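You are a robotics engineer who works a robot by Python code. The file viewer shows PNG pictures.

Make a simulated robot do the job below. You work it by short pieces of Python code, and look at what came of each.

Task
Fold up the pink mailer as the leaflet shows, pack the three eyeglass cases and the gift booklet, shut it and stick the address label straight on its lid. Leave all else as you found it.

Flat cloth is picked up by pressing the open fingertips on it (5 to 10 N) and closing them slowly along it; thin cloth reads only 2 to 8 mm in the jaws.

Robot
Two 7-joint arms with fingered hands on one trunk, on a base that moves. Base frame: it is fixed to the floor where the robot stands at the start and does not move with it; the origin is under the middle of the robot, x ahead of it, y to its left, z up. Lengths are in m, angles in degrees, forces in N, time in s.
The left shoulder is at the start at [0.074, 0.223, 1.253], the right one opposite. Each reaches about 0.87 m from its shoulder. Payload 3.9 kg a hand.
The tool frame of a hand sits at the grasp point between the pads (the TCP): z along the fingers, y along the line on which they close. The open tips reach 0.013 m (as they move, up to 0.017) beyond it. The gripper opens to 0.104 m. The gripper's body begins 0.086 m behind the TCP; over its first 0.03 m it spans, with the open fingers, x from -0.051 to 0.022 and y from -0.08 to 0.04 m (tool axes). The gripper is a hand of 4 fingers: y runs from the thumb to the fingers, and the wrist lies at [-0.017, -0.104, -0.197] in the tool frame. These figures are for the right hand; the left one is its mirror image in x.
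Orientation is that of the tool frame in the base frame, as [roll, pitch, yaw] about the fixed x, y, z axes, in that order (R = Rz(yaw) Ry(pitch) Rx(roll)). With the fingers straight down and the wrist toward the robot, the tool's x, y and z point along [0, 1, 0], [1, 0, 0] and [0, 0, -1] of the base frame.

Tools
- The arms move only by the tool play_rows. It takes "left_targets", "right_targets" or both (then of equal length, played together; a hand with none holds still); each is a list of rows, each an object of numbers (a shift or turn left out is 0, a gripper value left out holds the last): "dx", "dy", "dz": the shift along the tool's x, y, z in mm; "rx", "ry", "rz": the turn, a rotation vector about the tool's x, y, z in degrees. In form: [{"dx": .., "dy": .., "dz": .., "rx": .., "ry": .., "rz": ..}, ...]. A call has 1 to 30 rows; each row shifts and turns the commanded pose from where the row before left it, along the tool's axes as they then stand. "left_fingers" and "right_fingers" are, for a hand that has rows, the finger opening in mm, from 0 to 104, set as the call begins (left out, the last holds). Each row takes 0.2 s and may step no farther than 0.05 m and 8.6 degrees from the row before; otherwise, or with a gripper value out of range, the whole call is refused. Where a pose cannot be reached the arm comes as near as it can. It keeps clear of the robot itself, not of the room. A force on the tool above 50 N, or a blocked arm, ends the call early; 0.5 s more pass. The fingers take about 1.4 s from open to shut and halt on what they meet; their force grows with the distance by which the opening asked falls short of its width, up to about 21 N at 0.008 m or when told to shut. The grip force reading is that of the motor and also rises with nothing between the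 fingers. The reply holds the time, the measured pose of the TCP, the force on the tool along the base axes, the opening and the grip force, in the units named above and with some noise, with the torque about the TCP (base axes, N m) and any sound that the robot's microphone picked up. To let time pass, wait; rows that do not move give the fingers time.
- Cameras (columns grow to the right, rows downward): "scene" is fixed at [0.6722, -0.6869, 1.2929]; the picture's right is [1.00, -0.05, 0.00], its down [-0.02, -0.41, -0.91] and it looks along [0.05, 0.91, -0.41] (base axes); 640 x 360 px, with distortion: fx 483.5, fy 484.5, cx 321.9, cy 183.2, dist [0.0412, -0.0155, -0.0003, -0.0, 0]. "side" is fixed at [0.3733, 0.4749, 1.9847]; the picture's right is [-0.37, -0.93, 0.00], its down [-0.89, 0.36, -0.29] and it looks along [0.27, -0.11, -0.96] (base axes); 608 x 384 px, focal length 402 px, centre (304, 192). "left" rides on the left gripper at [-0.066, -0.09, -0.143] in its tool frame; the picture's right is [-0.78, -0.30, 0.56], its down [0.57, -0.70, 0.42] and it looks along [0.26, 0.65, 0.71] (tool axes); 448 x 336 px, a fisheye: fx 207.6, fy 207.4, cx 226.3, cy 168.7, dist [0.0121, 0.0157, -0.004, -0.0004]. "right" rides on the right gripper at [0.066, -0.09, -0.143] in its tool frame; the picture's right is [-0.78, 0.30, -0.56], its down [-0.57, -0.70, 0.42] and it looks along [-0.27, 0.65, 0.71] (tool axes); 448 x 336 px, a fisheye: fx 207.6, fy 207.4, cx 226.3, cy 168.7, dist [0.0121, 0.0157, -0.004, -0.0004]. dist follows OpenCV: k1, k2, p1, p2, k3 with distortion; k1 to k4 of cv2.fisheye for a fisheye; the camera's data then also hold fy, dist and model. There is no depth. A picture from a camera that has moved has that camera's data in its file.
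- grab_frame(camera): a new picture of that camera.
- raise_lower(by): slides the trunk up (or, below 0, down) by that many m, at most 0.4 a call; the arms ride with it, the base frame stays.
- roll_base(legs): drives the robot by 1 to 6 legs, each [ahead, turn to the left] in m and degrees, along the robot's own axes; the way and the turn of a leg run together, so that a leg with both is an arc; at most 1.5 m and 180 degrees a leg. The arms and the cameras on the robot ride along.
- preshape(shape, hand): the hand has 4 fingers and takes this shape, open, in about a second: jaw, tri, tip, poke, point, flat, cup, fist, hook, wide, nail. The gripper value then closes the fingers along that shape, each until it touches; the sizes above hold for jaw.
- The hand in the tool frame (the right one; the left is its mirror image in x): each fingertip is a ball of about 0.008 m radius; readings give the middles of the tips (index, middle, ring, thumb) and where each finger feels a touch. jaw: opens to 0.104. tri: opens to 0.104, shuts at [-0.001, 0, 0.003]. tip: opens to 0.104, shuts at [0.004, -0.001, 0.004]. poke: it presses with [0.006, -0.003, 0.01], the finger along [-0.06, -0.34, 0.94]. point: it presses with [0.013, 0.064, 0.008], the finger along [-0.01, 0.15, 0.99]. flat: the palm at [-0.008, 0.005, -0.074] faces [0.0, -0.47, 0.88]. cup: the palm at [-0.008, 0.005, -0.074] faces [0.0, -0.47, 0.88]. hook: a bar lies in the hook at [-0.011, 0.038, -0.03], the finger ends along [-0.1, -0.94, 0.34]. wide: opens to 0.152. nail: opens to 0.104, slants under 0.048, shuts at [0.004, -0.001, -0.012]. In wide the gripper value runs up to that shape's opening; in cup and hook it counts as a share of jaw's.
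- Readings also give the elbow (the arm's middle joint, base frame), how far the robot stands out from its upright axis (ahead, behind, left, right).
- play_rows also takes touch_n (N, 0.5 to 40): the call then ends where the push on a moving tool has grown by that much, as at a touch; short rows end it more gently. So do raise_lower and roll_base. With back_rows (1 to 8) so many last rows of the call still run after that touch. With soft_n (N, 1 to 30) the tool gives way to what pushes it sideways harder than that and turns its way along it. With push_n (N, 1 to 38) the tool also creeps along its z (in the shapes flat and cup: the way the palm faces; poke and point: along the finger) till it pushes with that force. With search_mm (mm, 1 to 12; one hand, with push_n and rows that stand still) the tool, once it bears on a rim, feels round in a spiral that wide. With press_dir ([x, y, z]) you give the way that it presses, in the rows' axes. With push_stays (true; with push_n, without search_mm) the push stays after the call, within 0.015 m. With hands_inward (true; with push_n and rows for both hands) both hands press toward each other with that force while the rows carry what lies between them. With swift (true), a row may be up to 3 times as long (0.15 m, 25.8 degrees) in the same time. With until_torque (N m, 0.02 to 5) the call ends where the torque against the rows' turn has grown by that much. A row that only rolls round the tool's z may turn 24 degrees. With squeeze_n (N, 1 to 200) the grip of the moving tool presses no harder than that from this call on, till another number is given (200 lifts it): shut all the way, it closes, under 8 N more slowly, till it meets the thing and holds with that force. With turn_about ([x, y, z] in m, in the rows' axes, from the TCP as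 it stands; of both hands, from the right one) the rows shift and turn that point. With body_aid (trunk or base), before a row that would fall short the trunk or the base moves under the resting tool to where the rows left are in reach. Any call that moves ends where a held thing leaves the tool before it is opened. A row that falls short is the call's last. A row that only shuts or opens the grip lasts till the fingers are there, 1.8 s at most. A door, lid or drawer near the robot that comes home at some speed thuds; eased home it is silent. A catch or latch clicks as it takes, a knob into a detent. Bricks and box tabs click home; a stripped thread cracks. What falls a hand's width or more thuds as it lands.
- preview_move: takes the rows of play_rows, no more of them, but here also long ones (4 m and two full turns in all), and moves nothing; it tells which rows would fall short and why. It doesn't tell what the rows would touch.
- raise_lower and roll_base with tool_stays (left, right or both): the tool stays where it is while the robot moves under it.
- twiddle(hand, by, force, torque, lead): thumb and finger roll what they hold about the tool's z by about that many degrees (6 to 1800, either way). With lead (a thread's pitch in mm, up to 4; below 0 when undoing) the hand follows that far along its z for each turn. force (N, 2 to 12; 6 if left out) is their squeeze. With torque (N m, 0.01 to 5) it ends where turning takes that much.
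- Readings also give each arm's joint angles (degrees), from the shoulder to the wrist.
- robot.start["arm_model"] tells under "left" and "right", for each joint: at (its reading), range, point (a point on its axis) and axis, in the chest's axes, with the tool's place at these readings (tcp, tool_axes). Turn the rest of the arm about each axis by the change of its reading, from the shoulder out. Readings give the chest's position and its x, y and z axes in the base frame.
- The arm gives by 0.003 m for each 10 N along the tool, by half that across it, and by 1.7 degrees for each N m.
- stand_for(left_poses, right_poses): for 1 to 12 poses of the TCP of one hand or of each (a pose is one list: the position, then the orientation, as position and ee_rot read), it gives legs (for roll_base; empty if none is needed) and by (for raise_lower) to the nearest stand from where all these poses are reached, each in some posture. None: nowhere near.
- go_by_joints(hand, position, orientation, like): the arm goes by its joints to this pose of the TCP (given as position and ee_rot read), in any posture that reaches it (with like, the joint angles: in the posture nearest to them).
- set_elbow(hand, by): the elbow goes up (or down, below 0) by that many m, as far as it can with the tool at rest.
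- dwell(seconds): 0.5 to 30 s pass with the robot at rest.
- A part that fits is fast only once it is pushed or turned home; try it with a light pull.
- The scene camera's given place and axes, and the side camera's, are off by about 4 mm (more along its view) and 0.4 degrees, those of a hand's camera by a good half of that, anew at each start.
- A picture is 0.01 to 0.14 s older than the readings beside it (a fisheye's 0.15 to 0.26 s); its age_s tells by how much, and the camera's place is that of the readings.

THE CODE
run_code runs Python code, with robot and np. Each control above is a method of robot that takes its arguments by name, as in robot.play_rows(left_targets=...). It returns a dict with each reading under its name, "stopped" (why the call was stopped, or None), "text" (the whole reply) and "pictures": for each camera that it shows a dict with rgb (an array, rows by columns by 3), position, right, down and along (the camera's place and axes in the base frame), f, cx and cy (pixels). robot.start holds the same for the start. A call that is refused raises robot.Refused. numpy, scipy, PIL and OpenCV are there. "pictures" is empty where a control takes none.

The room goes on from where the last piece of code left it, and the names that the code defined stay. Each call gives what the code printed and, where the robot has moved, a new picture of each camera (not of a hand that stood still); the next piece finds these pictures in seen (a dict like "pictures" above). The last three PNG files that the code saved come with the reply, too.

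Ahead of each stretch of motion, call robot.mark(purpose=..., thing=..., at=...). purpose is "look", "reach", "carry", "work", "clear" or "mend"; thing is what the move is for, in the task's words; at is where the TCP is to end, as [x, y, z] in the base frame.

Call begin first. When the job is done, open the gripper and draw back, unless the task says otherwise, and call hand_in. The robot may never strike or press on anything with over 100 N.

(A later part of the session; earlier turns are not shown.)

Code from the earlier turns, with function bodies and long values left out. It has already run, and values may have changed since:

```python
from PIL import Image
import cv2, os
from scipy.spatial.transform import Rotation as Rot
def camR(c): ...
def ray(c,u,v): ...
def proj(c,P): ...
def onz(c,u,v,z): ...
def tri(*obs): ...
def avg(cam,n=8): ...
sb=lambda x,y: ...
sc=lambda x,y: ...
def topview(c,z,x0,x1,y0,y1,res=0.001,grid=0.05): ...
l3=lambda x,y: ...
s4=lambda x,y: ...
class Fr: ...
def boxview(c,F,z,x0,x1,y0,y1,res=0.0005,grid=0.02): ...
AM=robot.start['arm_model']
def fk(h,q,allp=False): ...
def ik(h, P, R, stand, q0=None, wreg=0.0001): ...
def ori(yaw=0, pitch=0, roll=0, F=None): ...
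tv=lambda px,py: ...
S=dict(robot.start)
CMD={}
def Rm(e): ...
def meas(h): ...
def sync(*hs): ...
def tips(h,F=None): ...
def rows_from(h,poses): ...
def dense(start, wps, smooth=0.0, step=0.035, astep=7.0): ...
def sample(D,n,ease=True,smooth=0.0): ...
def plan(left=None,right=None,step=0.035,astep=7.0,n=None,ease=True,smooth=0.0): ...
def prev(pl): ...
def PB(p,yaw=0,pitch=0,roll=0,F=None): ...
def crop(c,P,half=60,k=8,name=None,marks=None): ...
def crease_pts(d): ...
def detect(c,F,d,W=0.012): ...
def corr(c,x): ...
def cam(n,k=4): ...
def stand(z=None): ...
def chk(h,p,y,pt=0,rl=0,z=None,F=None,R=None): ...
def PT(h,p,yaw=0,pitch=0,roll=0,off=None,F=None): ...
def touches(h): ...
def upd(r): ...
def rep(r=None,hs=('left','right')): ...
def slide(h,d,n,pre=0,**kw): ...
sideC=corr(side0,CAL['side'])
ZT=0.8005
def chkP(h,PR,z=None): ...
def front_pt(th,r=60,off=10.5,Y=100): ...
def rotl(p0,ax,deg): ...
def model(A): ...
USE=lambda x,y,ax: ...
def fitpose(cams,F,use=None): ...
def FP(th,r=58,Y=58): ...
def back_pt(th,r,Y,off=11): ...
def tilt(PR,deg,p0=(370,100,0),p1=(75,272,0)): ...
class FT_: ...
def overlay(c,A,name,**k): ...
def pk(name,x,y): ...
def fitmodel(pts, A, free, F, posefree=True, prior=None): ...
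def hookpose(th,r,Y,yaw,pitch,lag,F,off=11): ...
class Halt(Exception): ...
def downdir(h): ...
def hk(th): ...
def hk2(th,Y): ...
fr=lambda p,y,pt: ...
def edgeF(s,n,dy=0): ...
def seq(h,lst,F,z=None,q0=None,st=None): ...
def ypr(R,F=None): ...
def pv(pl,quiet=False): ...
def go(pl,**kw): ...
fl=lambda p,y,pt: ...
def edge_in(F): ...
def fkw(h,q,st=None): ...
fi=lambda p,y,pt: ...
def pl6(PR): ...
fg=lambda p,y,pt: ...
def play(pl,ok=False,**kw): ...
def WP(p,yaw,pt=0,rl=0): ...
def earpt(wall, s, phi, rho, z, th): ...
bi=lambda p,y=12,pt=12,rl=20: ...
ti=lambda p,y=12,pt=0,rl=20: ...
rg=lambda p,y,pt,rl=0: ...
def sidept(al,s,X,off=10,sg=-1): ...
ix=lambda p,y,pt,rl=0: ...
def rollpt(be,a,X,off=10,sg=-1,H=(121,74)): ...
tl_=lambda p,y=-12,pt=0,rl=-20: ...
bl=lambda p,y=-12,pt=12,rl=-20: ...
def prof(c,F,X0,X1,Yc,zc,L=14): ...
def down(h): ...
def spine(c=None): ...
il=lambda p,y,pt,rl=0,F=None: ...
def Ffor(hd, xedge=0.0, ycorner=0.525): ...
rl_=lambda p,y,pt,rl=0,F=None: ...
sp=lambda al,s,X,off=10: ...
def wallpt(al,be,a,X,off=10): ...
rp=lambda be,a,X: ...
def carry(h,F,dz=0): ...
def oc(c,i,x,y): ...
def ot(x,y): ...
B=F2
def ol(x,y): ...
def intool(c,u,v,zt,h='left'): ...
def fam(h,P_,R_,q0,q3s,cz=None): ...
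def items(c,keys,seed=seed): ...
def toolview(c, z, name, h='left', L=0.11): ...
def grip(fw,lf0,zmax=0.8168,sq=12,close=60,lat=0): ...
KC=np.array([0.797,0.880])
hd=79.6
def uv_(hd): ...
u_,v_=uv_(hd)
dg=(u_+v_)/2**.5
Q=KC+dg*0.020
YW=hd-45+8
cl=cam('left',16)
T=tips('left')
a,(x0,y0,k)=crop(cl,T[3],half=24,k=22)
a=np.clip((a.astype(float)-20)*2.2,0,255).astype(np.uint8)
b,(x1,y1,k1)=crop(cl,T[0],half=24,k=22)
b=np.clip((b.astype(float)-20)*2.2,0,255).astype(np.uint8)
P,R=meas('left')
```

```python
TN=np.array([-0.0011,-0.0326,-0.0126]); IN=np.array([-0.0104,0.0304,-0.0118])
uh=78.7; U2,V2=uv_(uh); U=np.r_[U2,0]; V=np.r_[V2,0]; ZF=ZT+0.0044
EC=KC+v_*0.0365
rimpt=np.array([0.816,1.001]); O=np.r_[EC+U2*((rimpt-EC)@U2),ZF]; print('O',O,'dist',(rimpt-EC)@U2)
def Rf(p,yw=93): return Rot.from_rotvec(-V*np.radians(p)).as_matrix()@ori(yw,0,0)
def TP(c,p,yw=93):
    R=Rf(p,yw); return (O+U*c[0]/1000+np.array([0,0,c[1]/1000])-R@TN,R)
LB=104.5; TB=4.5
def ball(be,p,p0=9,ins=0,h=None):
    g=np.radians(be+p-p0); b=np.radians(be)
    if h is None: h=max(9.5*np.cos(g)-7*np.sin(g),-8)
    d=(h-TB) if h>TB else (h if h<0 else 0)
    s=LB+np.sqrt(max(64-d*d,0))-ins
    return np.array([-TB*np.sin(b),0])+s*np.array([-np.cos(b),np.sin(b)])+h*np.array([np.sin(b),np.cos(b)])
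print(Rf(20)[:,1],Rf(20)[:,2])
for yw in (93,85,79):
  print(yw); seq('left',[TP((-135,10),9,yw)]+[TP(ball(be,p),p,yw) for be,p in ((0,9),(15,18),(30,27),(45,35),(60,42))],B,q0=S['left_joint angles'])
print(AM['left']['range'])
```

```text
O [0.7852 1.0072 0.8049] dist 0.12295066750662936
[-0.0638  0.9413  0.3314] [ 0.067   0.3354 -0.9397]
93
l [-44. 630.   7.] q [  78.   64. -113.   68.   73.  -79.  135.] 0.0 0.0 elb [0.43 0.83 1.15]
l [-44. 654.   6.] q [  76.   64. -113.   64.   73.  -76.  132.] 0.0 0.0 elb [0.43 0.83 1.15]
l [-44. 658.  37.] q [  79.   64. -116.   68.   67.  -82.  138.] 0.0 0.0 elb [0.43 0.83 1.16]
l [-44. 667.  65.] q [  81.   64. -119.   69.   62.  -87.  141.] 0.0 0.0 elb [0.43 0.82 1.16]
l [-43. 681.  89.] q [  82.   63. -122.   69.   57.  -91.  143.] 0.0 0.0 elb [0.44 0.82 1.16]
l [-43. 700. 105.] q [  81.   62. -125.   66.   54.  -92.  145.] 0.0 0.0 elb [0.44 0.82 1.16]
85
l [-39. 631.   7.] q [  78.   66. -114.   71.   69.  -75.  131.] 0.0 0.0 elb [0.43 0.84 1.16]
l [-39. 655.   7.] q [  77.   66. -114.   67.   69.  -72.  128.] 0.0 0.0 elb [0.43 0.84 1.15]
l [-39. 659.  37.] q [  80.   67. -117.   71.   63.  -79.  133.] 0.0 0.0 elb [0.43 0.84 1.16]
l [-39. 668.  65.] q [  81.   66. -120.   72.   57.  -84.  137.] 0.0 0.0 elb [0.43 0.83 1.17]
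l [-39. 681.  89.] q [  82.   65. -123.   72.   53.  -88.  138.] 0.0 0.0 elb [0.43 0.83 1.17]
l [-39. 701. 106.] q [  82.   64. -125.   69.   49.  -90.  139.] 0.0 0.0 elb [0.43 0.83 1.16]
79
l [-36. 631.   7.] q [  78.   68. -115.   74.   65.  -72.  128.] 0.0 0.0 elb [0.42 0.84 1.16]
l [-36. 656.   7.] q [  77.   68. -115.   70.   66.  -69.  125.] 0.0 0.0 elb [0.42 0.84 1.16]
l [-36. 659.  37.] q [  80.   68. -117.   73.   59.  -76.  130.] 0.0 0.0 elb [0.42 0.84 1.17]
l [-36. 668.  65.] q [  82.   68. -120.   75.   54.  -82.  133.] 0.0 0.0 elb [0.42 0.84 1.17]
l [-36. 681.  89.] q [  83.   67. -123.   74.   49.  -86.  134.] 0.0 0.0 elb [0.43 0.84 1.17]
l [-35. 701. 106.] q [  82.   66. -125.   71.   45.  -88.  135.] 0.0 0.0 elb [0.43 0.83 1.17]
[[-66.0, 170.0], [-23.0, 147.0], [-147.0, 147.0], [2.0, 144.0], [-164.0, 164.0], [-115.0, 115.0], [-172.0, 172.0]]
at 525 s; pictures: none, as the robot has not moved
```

```python
YW=91
tg=TP((-137,11),9,YW)
robot.mark(purpose="reach",thing="gift booklet",at=[float(x) for x in tg[0]])
sync('left'); P,R=CMD['left']
r=go(plan(left=[(P+[0,0,0.010],R),TP((-137,20),7,80),tg]),show=False,ok=True)
r=play({'left':[CMD['left']]*6},push_n=2,press_dir=down('left'),ok=True)
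print(S['left_fingertips'],S.get('left_touch'))
def uz(p): d=np.array(p)-O; return np.round(np.array([d@U,d@V,d[2]])*1000,1)
def st():
    P,R=meas('left'); F=np.array(S['left_force']); t=S.get('left_touch')
    print('thumb',uz(P+R@TN),'idx',uz(tips('left')[0]),'F',np.round([F@U,F@V,F[2]],1),'mean',S.get('left_mean force'),'touch',None if t is None else [None if x is None else uz(P+R@np.array(x)).tolist() for x in t])
st()
cl=cam('left',12); T=tips('left')
a,_=crop(cl,(T[3]+T[0])/2,half=90,k=6,name='a.png')
```

```text
t 528.5 stopped: None
  | left_mean force: [0.62, -0.14, 1.89]
  | left_touch: [-, -, -, [-0.0023, -0.0343, -0.0044]]
  | right_mean force: [0.17, 0.03, -0.1]
  | left joints allow a turn about the tool's z of: [100.0, -30.0]
left B pos [-43.7 625.6   6.7] err [0. 0. 0.] F(B) [1.3 0.1 3.4] w 0.0477 gf 0.1 q [76, 65, -111, 69, 70, -79, 135] elb [0.43 0.83 1.15]
    tips [[-39.7, 655.2, 23.4], [-53.9, 613.5, 51.0], [-71.5, 605.0, 57.7], [-37.2, 592.7, 14.8]]
    touch(B) left [None, None, None, [-34.5, 592.2, 5.8]]
[[-0.0104, 0.0304, -0.0118], [0.011, -0.0028, -0.0456], [0.0297, -0.0064, -0.0536], [0.0, -0.0319, -0.0132]] [None, None, None, [-0.0023, -0.0343, -0.0044]]
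thumb [-139.9    1.     9.7] idx [-77.    5.2  19. ] F [ 0.2 -1.3  3.4] mean [0.62, -0.14, 1.89] touch [None, None, None, [-140.0, -0.6, 1.4]]
at 529 s; pictures: scene, left, side, a.png
```

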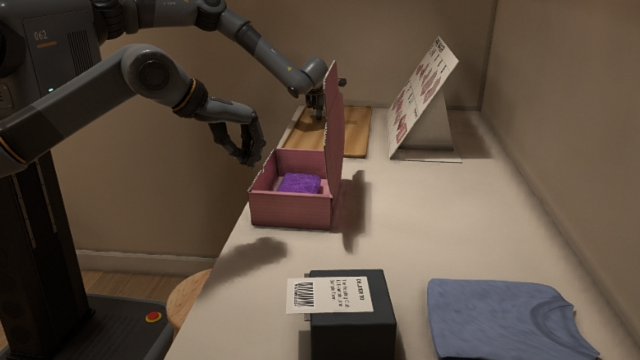

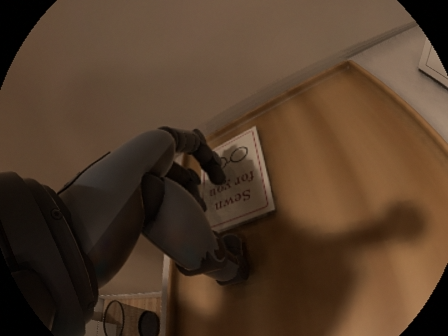

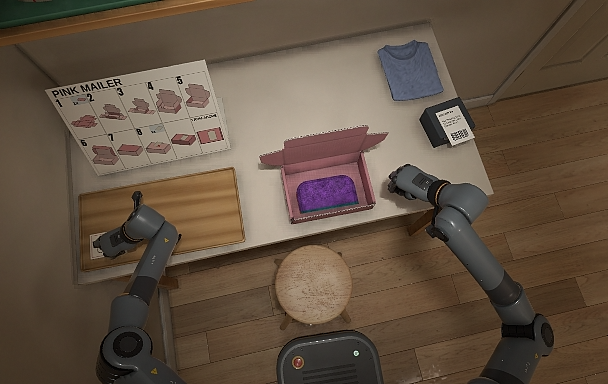

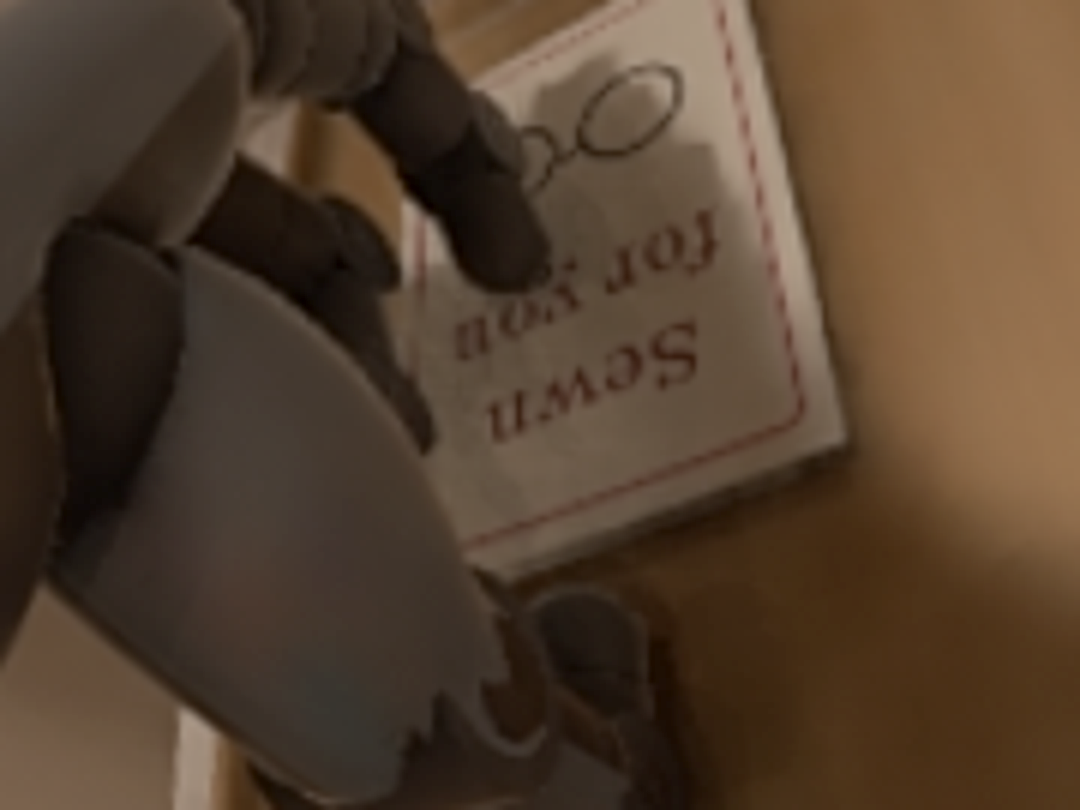

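```python
P,R=CMD['left']; d=U*0.029
robot.mark(purpose="work",thing="gift booklet",at=[float(x) for x in P+d])
fr=np.array([0.15,0.35,0.55,0.72,0.85,0.94,1,1,1])
r=play({'left':[(P+d*f,R) for f in fr]},push_n=2,press_dir=down('left'),ok=True)
st()
cl=cam('left',12); T=tips('left')
a,_=crop(cl,(T[3]+T[0])/2,half=90,k=6,name='a.png')
im=topview(cl,0.809,0.68,0.90,0.80,1.06,res=0.00025,grid=0.02); im=(255*(im/255.)**0.75).astype(np.uint8); Image.fromarray(im).save('b.png')
```

```text
t 530.7 stopped: None
  | left_mean force: [-0.05, -0.89, 1.87]
  | left_touch: [-, -, -, [-0.0021, -0.0331, -0.0054]]
  | right_mean force: [0.33, 0.0, -0.47]
  | left joints allow a turn about the tool's z of: [90.0, -20.0]
left B pos [-44.2 656.4   6.6] err [0. 0. 0.] F(B) [0.1 0.1 0. ] w 0.0474 gf 0.1 q [75, 65, -110, 65, 70, -76, 131] elb [0.43 0.83 1.14]
    tips [[-40.1, 686.0, 23.3], [-54.4, 644.3, 50.8], [-72.0, 635.8, 57.6], [-37.8, 623.5, 14.6]]
    touch(B) left [None, None, None, [-35.5, 624.0, 6.8]]
thumb [-109.1    1.8    9.6] idx [-46.2   5.9  18.9] F [ 0.1 -0.1  0. ] mean [-0.05, -0.89, 1.87] touch [None, None, None, [-108.2, 0.7, 2.4]]
at 531 s; pictures: scene, left, side, a.png, b.png
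```

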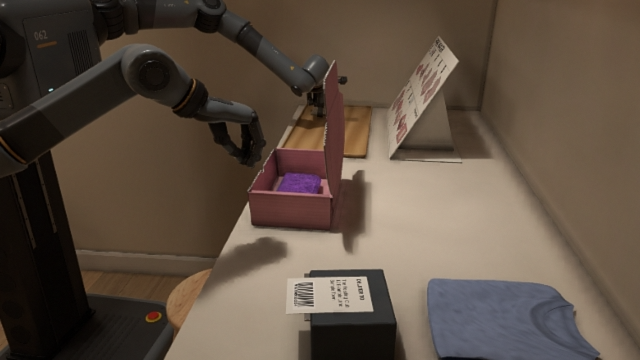

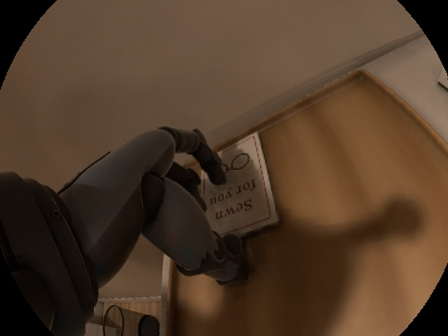

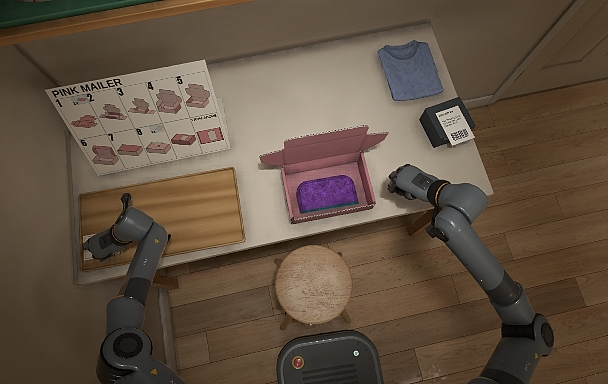

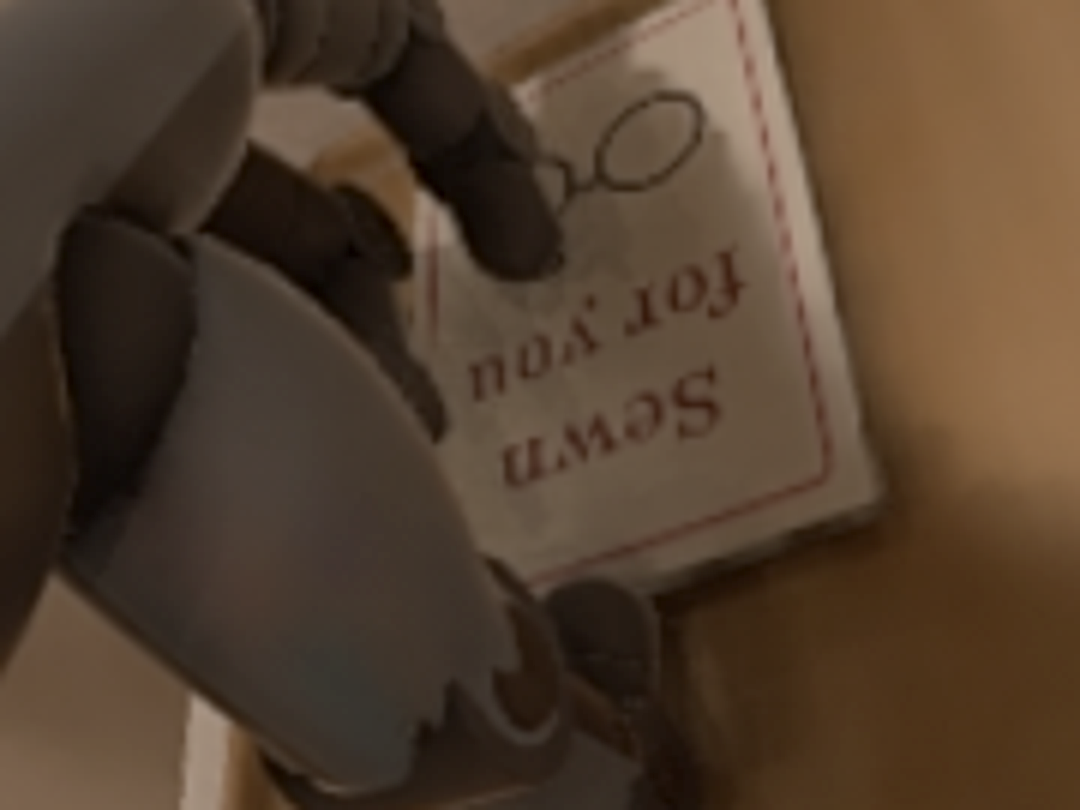

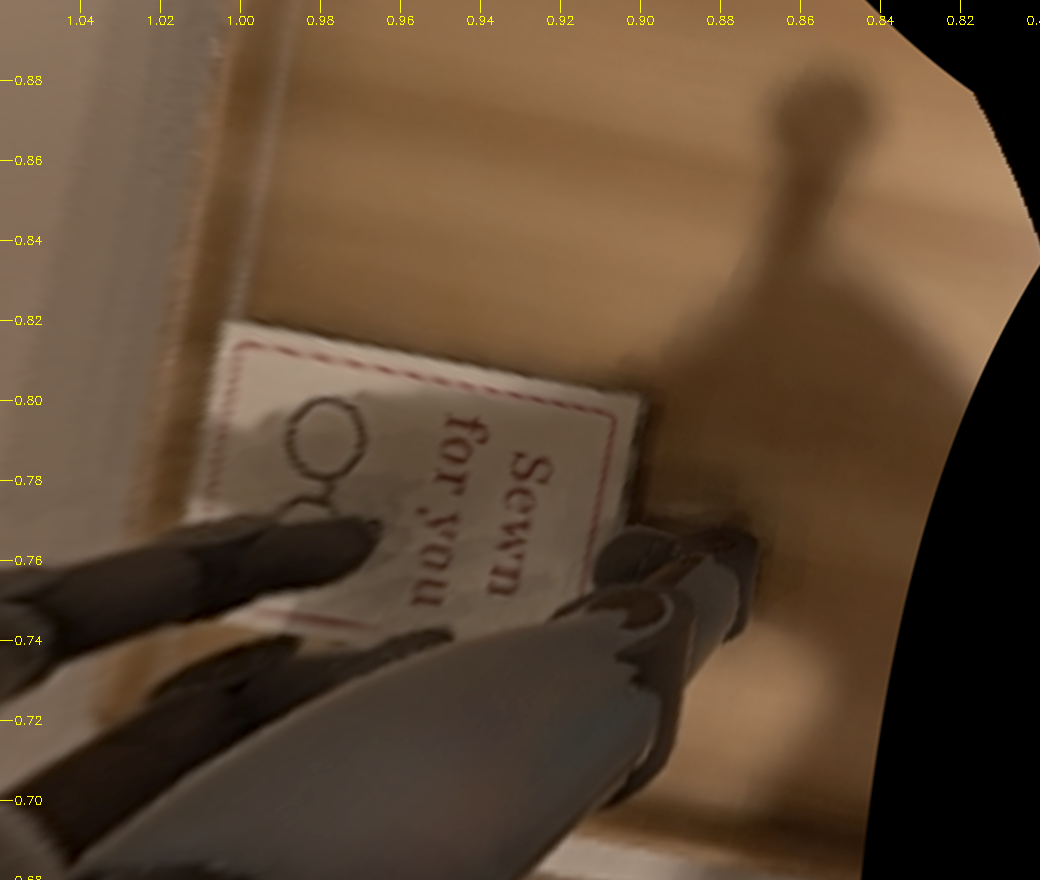

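```python
P,R=CMD['left']; d=U*0.0035
r=play({'left':[(P+d*f,R) for f in (0.4,0.75,1,1,1,1)]},push_n=2,press_dir=down('left'),ok=True)
st()
cl=cam('left',12); T=tips('left')
a,_=crop(cl,T[3],half=45,k=10,name='a.png')
im=topview(cl,0.809,0.68,0.90,0.80,1.06,res=0.00025,grid=0.02); im=(255*(im/255.)**0.75).astype(np.uint8); Image.fromarray(im).save('b.png')
```

```text
t 532.1 stopped: None
  | left_mean force: [0.34, -0.58, 2.02]
  | left_touch: [-, -, -, [-0.0025, -0.0351, -0.0041]]
  | right_mean force: [-0.11, 0.15, 0.32]
  | left joints allow a turn about the tool's z of: [90.0, -20.0]
left B pos [-43.3 659.    5.1] err [0. 0. 0.] F(B) [ 0.6 -0.5  2.1] w 0.0479 gf 0.1 q [74, 65, -110, 64, 70, -76, 130] elb [0.43 0.83 1.14]
    tips [[-39.2, 688.6, 21.8], [-53.5, 646.9, 49.4], [-71.0, 638.4, 56.1], [-35.3, 625.4, 12.8]]
    touch(B) left [None, None, None, [-33.7, 624.9, 3.8]]
thumb [-106.5    0.8    8.1] idx [-43.7   5.   17.4] F [-0.5 -0.6  2.1] mean [0.34, -0.58, 2.02] touch [None, None, None, [-107.3, -1.0, -0.6]]
at 532 s; pictures: scene, side, a.png, b.png
```

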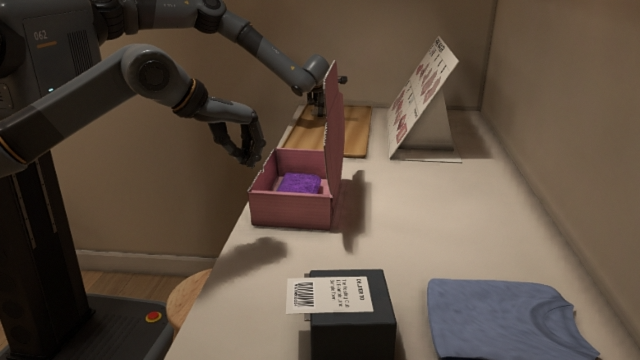

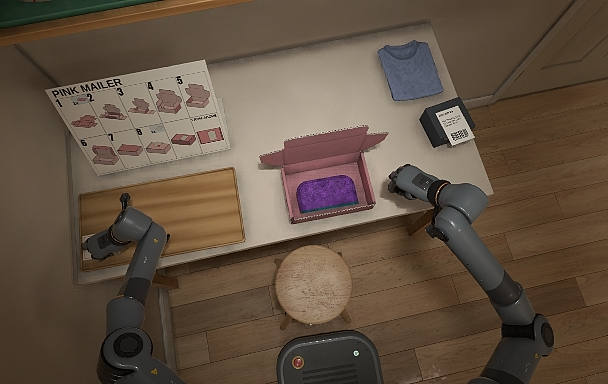

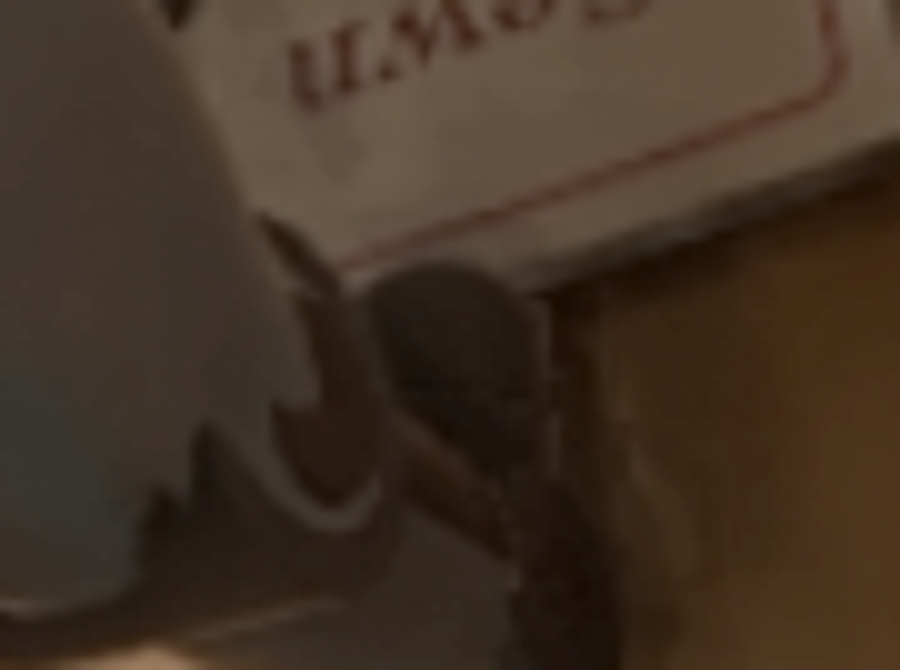

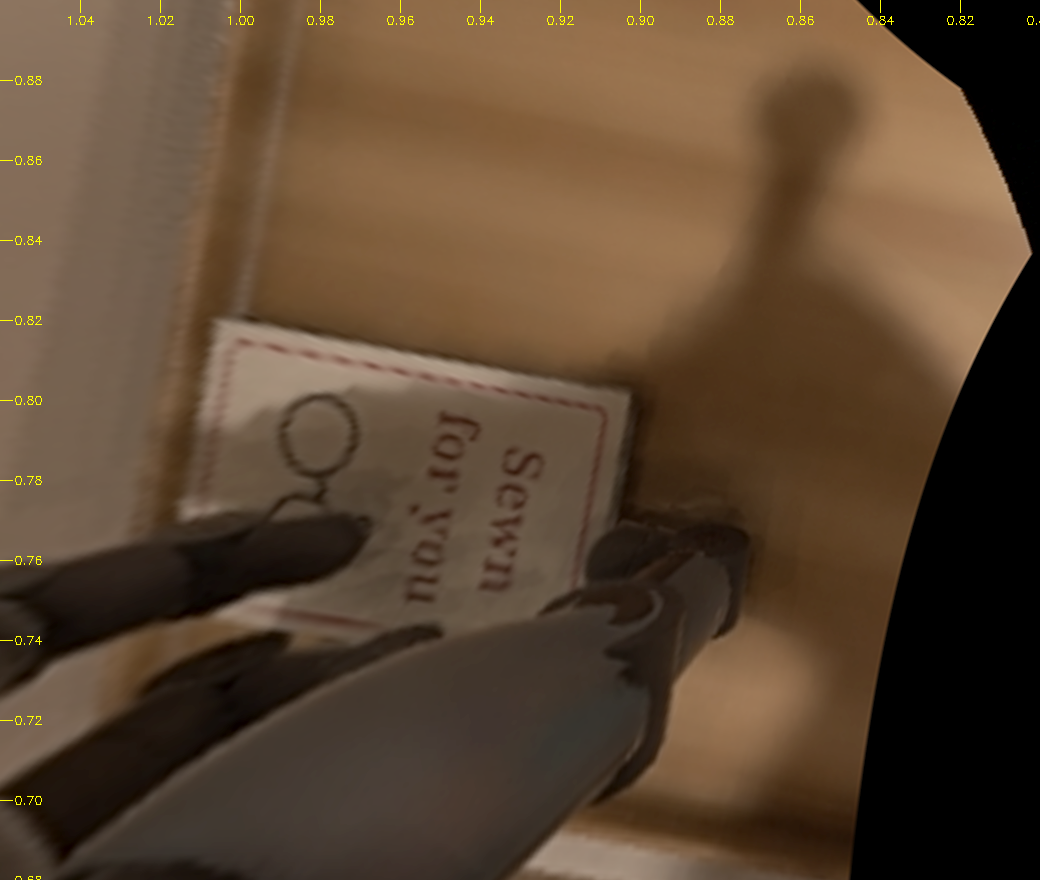

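```python
P,R=CMD['left']; d=U*0.004
r=play({'left':[(P+d*f,R) for f in (0.35,0.7,1,1,1,1)]},push_n=1.5,press_dir=down('left'),ok=True)
st()
cl=cam('left',12); T=tips('left')
a,_=crop(cl,T[3],half=45,k=10,name='a.png')
im=topview(cl,0.809,0.68,0.90,0.80,1.06,res=0.00025,grid=0.02); im=(255*(im/255.)**0.75).astype(np.uint8); Image.fromarray(im).save('b.png')
```

```text
t 533.8 stopped: None
  | left_mean force: [-0.59, -1.35, 1.47]
  | left_touch: [-, -, -, [-0.002, -0.0281, -0.0068]]
  | right_mean force: [0.0, -0.29, 0.15]
  | left joints allow a turn about the tool's z of: [90.0, -20.0]
left B pos [-44.2 662.5   4.6] err [0. 0. 0.] F(B) [ 0.  -1.2  1.1] w 0.0477 gf 0.1 q [74, 65, -110, 63, 70, -76, 130] elb [0.43 0.83 1.14]
    tips [[-40.2, 692.1, 21.3], [-54.4, 650.4, 48.8], [-72.0, 641.9, 55.6], [-36.2, 628.9, 12.2]]
    touch(B) left [None, None, None, [-36.6, 634.7, 7.0]]
thumb [-103.     1.9    7.6] idx [-40.1   6.   16.9] F [-1.2 -0.   1.1] mean [-0.59, -1.35, 1.47] touch [None, None, None, [-97.5, 1.9, 2.6]]
at 534 s; pictures: scene, left, side, a.png, b.png
```

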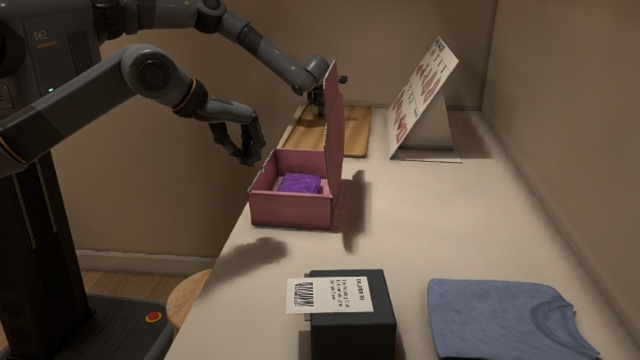

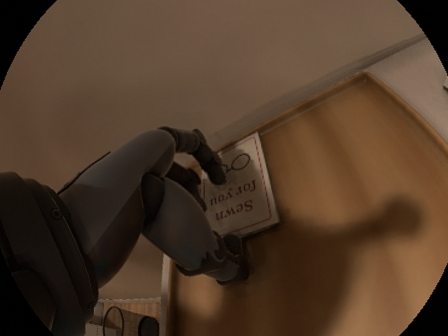

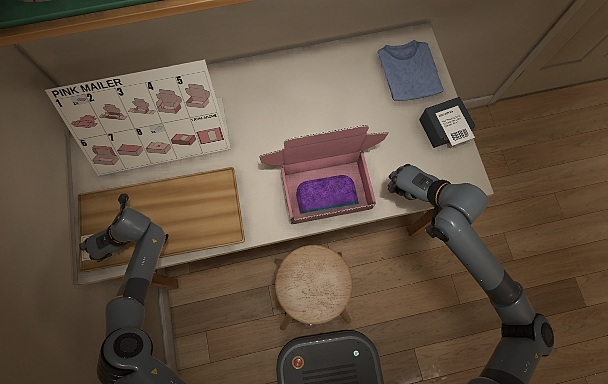

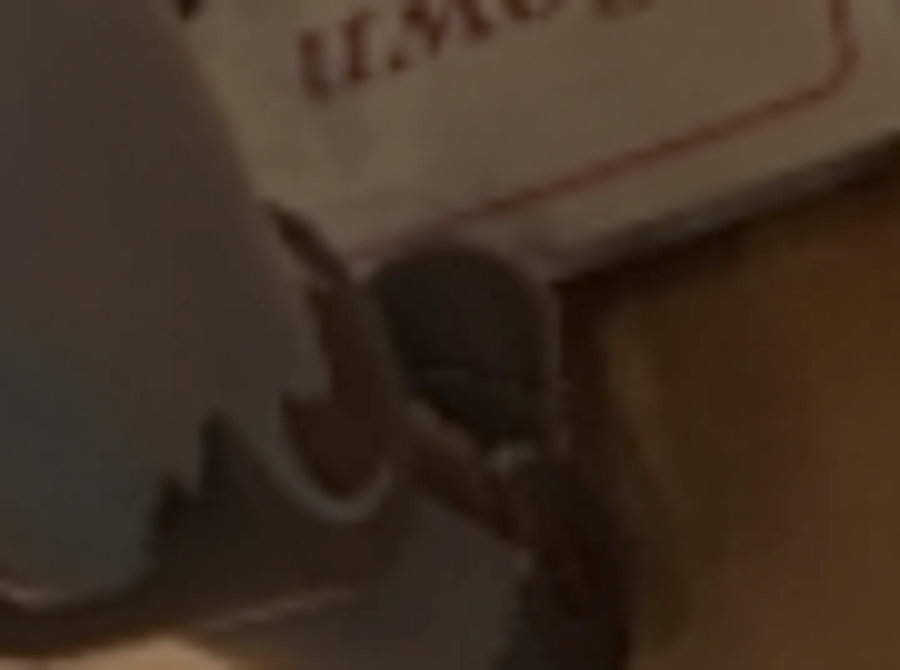

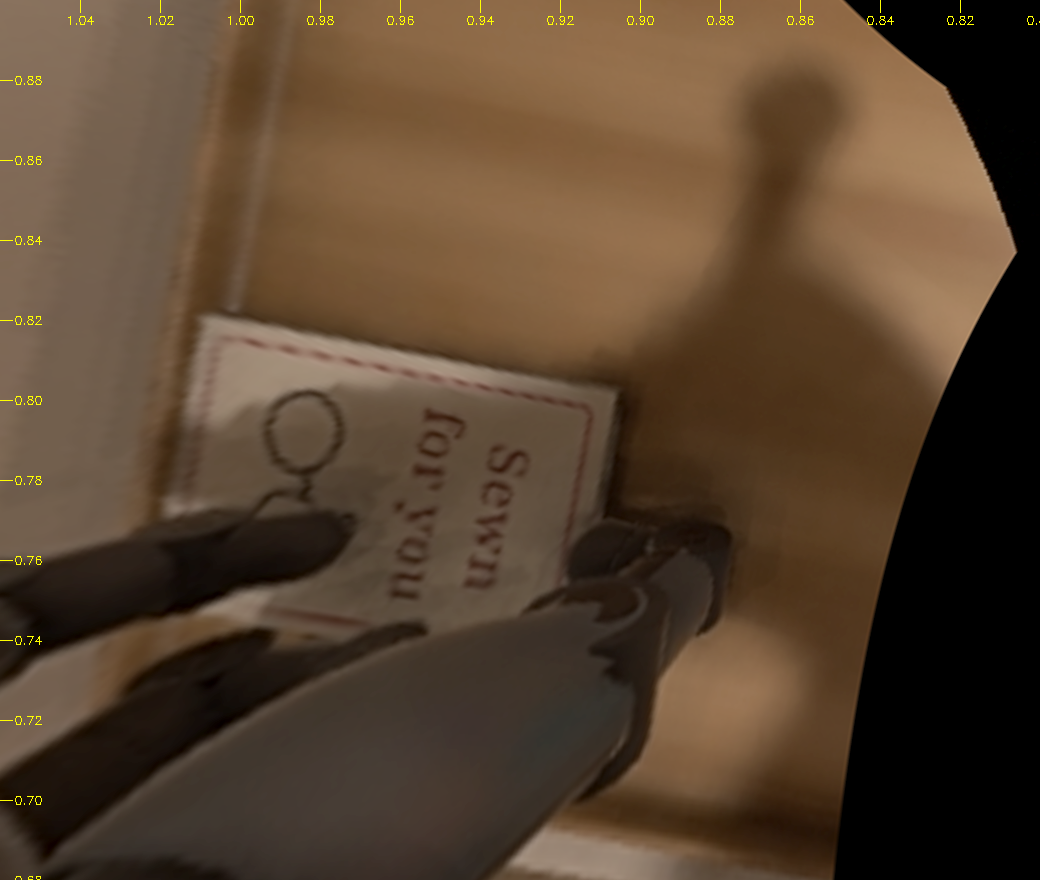

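```python
sync('left'); P,R=CMD['left']; c0=uz(P+R@TN); print(c0)
b0=ball(0,9); off=np.array([c0[0],c0[2]])-b0; off[1]=-0.5; print(b0,off)
O=O+V*c0[1]/1000
def arcp(be,p,ins=0,h=None): return TP(ball(be,p,ins=ins,h=h)+off,p,YW)
def pdir(be): return [float(x) for x in CMD['left'][1].T@(U*np.cos(np.radians(be))-np.array([0,0,1])*np.sin(np.radians(be)))]
rows=[arcp(be,9+0.3*be,ins) for be,ins in ((0.8,0.5),(2,1),(3.6,1.4),(5.5,1.8),(7.5,2.1),(9.5,2.4),(11,2.5))]
robot.mark(purpose="work",thing="gift booklet",at=[float(x) for x in rows[-1][0]])
r=go({'left':rows},hold=2,push_n=1,press_dir=pdir(5),ok=True)
st()
cl=cam('left',12); T=tips('left')
a,_=crop(cl,(T[3]+T[0])/2,half=90,k=6,name='a.png')
```

```text
[-103.     1.9    7.6]
[-110.745    9.5  ] [ 7.745 -0.5  ]
t 535.8 stopped: None
  | left_mean force: [-0.31, -0.38, 0.27]
  | right_mean force: [0.01, -0.28, 0.31]
  | left joints allow a turn about the tool's z of: [90.0, -20.0]
left B pos [-43.2 670.3  28.2] err [0. 0. 0.] F(B) [ 0.6 -0.6 -0.1] w 0.0472 gf 0.0 q [76, 66, -111, 65, 68, -78, 131] elb [0.42 0.84 1.15]
    tips [[-39.1, 698.9, 46.6], [-53.3, 655.6, 71.7], [-70.9, 646.8, 77.9], [-35.4, 637.6, 34.3]]
thumb [-95.6  -1.1  29.3] idx [-33.4   3.1  42.2] F [-0.6 -0.6 -0.1] mean [-0.31, -0.38, 0.27] touch None
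at 536 s; pictures: scene, left, side, a.png
```

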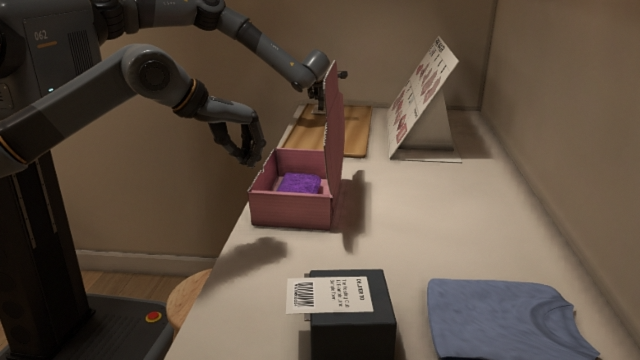

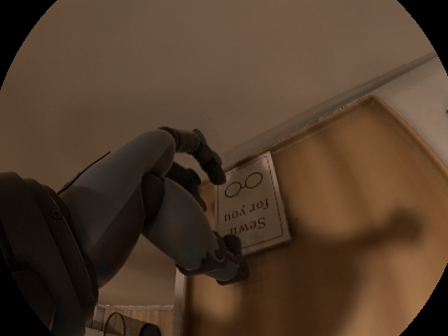

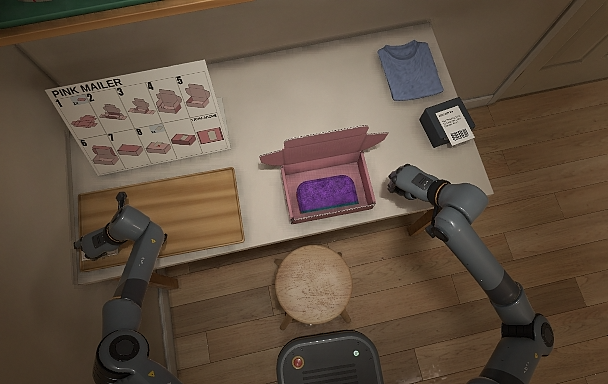

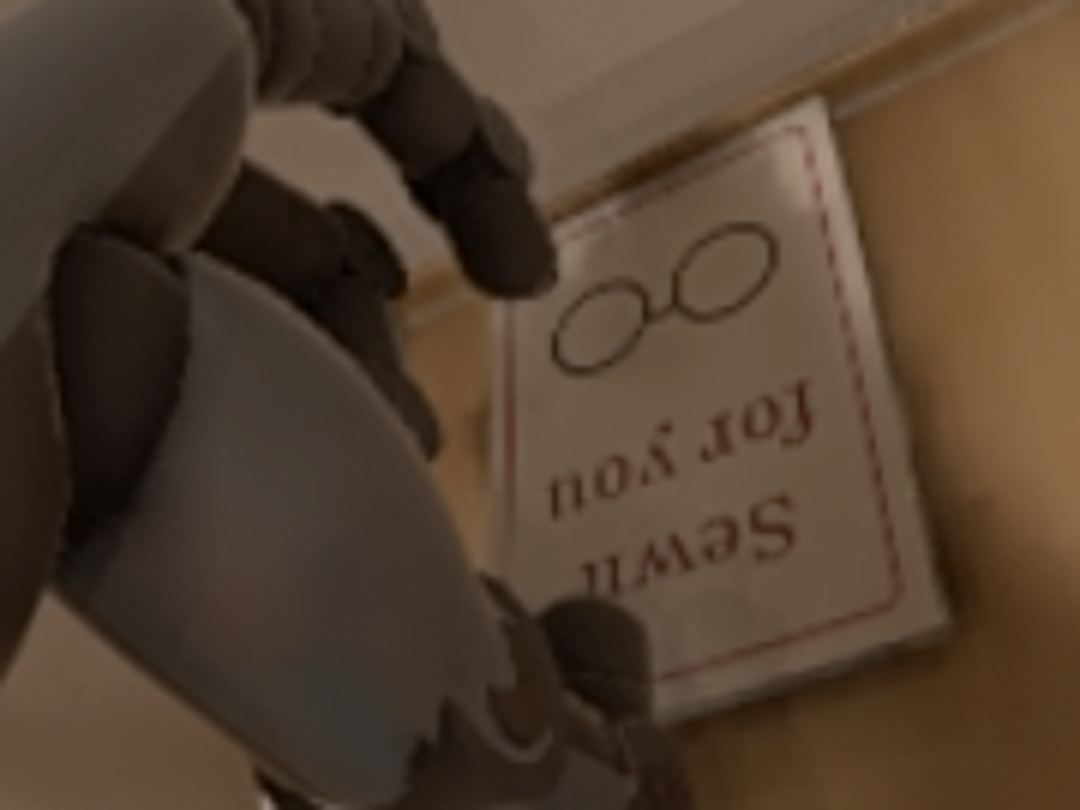

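```python
cl=cam('left',12)
im=topview(cl,0.8094,0.68,0.90,0.84,1.10,res=0.00025,grid=0.02); im=(255*(im/255.)**0.75).astype(np.uint8); Image.fromarray(im).save('b.png')
cs=cam('side',8)
im=topview(sideC,ZT,0.60,1.30,0.75,1.25,res=0.001,grid=0.05); im2=topview(cs,ZT,0.60,1.30,0.75,1.25,res=0.001,grid=0.05); Image.fromarray((255*(np.hstack([im,im2])/255.)**0.75).astype(np.uint8)).save('a.png')
Image.fromarray((255*(cl['rgb']/255.)**0.6).astype(np.uint8)).resize((1344,1008),Image.BICUBIC).save('c.png'); print(cl['position'])
```

```text
[0.829  0.8307 0.9524]
at 536 s; pictures: b.png, a.png, c.png
```

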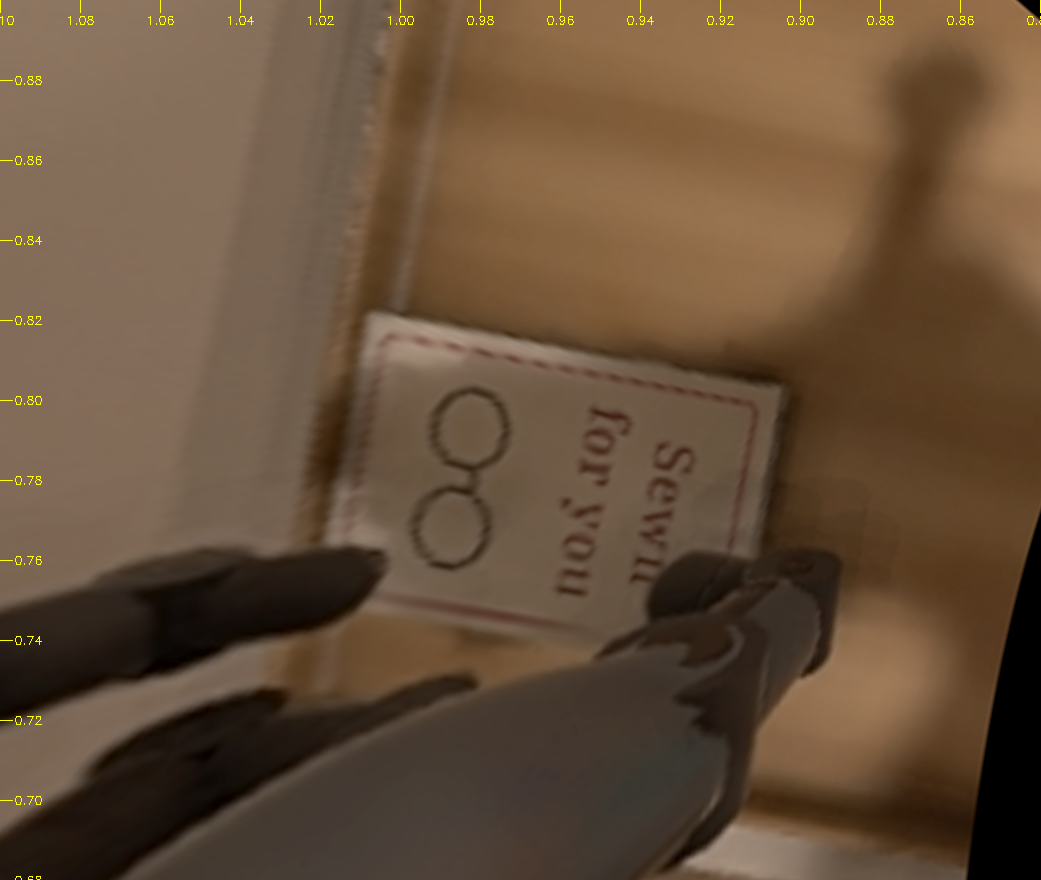

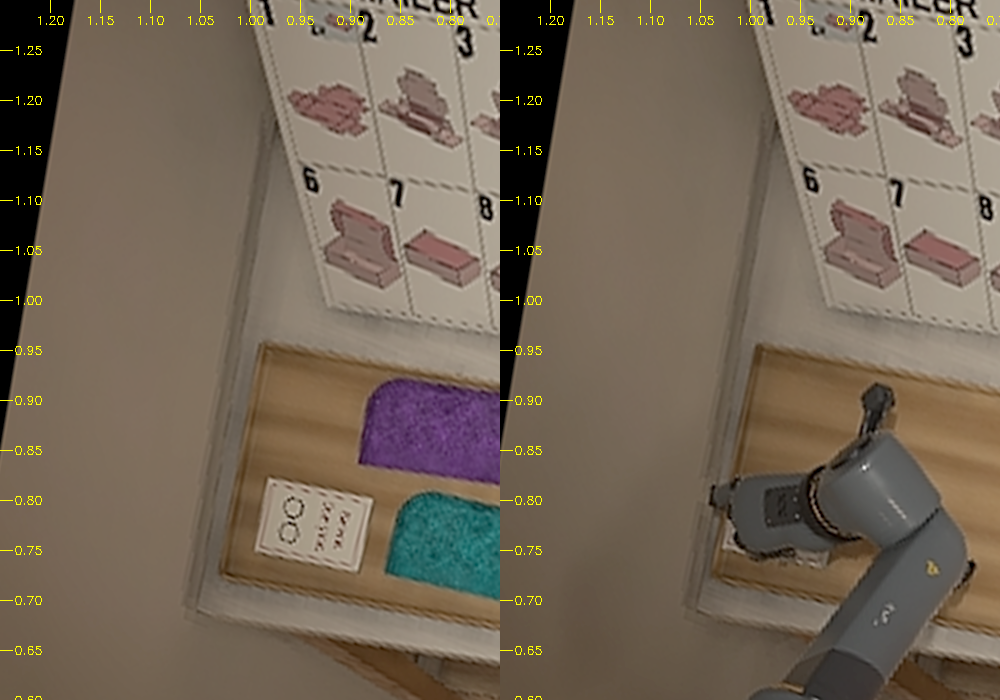

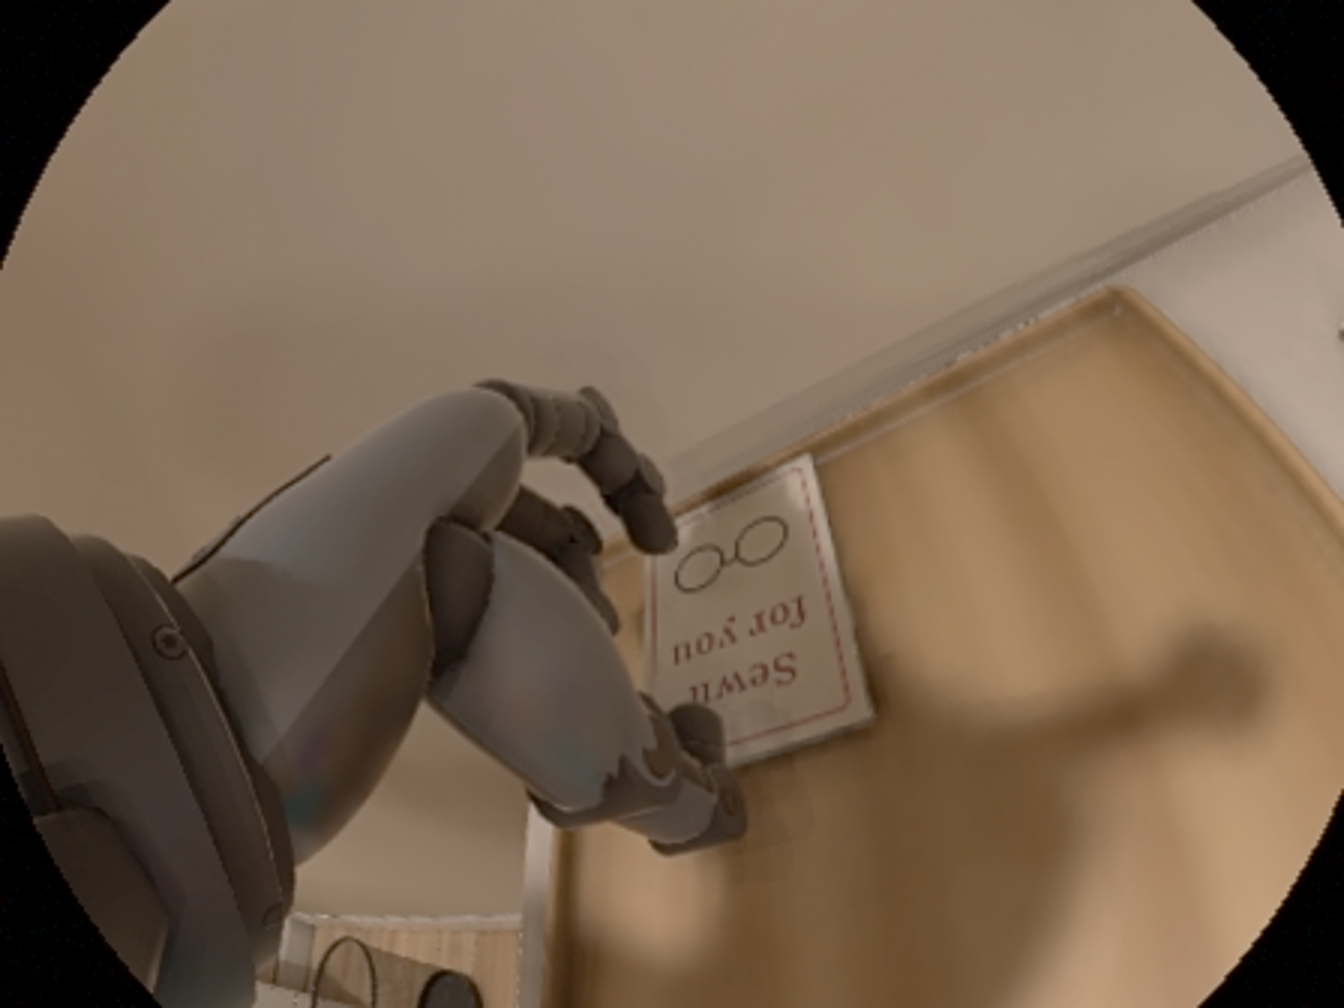

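```python
EC=np.array([0.8035,0.9045])+v_*0.0365; print(uz(np.r_[EC,ZF]))
O=np.r_[EC+U2*LB/1000,ZF]
YW=79; TN=np.array([0,-0.053,0.003])
tg=TP((-118,10),8,YW)
robot.mark(purpose="mend",thing="gift booklet",at=[float(x) for x in tg[0]])
sync('left')
r=go(plan(left=[TP((-116,26),8,YW)],n=3),show=False)
upd(robot.preshape(shape='jaw',hand='left'))
r=go(plan(left=[TP((-118,12),8,YW)],n=3),lf=90,squeeze_n=10,show=False)
r=play({'left':[CMD['left']]*5},push_n=1.5,press_dir=down('left'),ok=True)
print(S['left_fingertips'],S.get('left_touch')); st()
cl=cam('left',12); T=tips('left')
a,_=crop(cl,(T[3]+T[0])/2,half=90,k=6,name='a.png')
```

```text
[-97.7  -3.5   0. ]
t 540.3 stopped: None
  | left_mean force: [0.06, -0.19, 0.66]
  | left_touch: [-, -, -, [-0.0028, -0.0582, 0.0093]]
  | right_mean force: [-0.13, 0.1, -0.1]
  | left joints allow a turn about the tool's z of: [70.0, -30.0]
left B pos [-33.3 672.   22.4] err [0. 0. 0.] F(B) [-1.2 -0.3  1.9] w 0.0919 gf 0.1 q [75, 70, -109, 67, 66, -70, 120] elb [0.41 0.85 1.15]
    tips [[-22.7, 723.0, 24.5], [-44.1, 724.9, 25.4], [-67.9, 725.2, 28.9], [-33.2, 618.9, 12.2]]
    touch(B) left [None, None, None, [-30.4, 615.6, 5.4]]
[[-0.0107, 0.0508, 0.0048], [0.0107, 0.0528, 0.0041], [0.0345, 0.0536, 0.0006], [0.0, -0.054, 0.003]] [None, None, None, [-0.0028, -0.0582, 0.0093]]
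thumb [-119.1   -0.     7.9] idx [-15.9  -9.6  20.1] F [-0.3  1.2  1.9] mean [0.06, -0.19, 0.66] touch [None, None, None, [-123.4, -2.9, 1.0]]
at 540 s; pictures: scene, left, side, a.png
```

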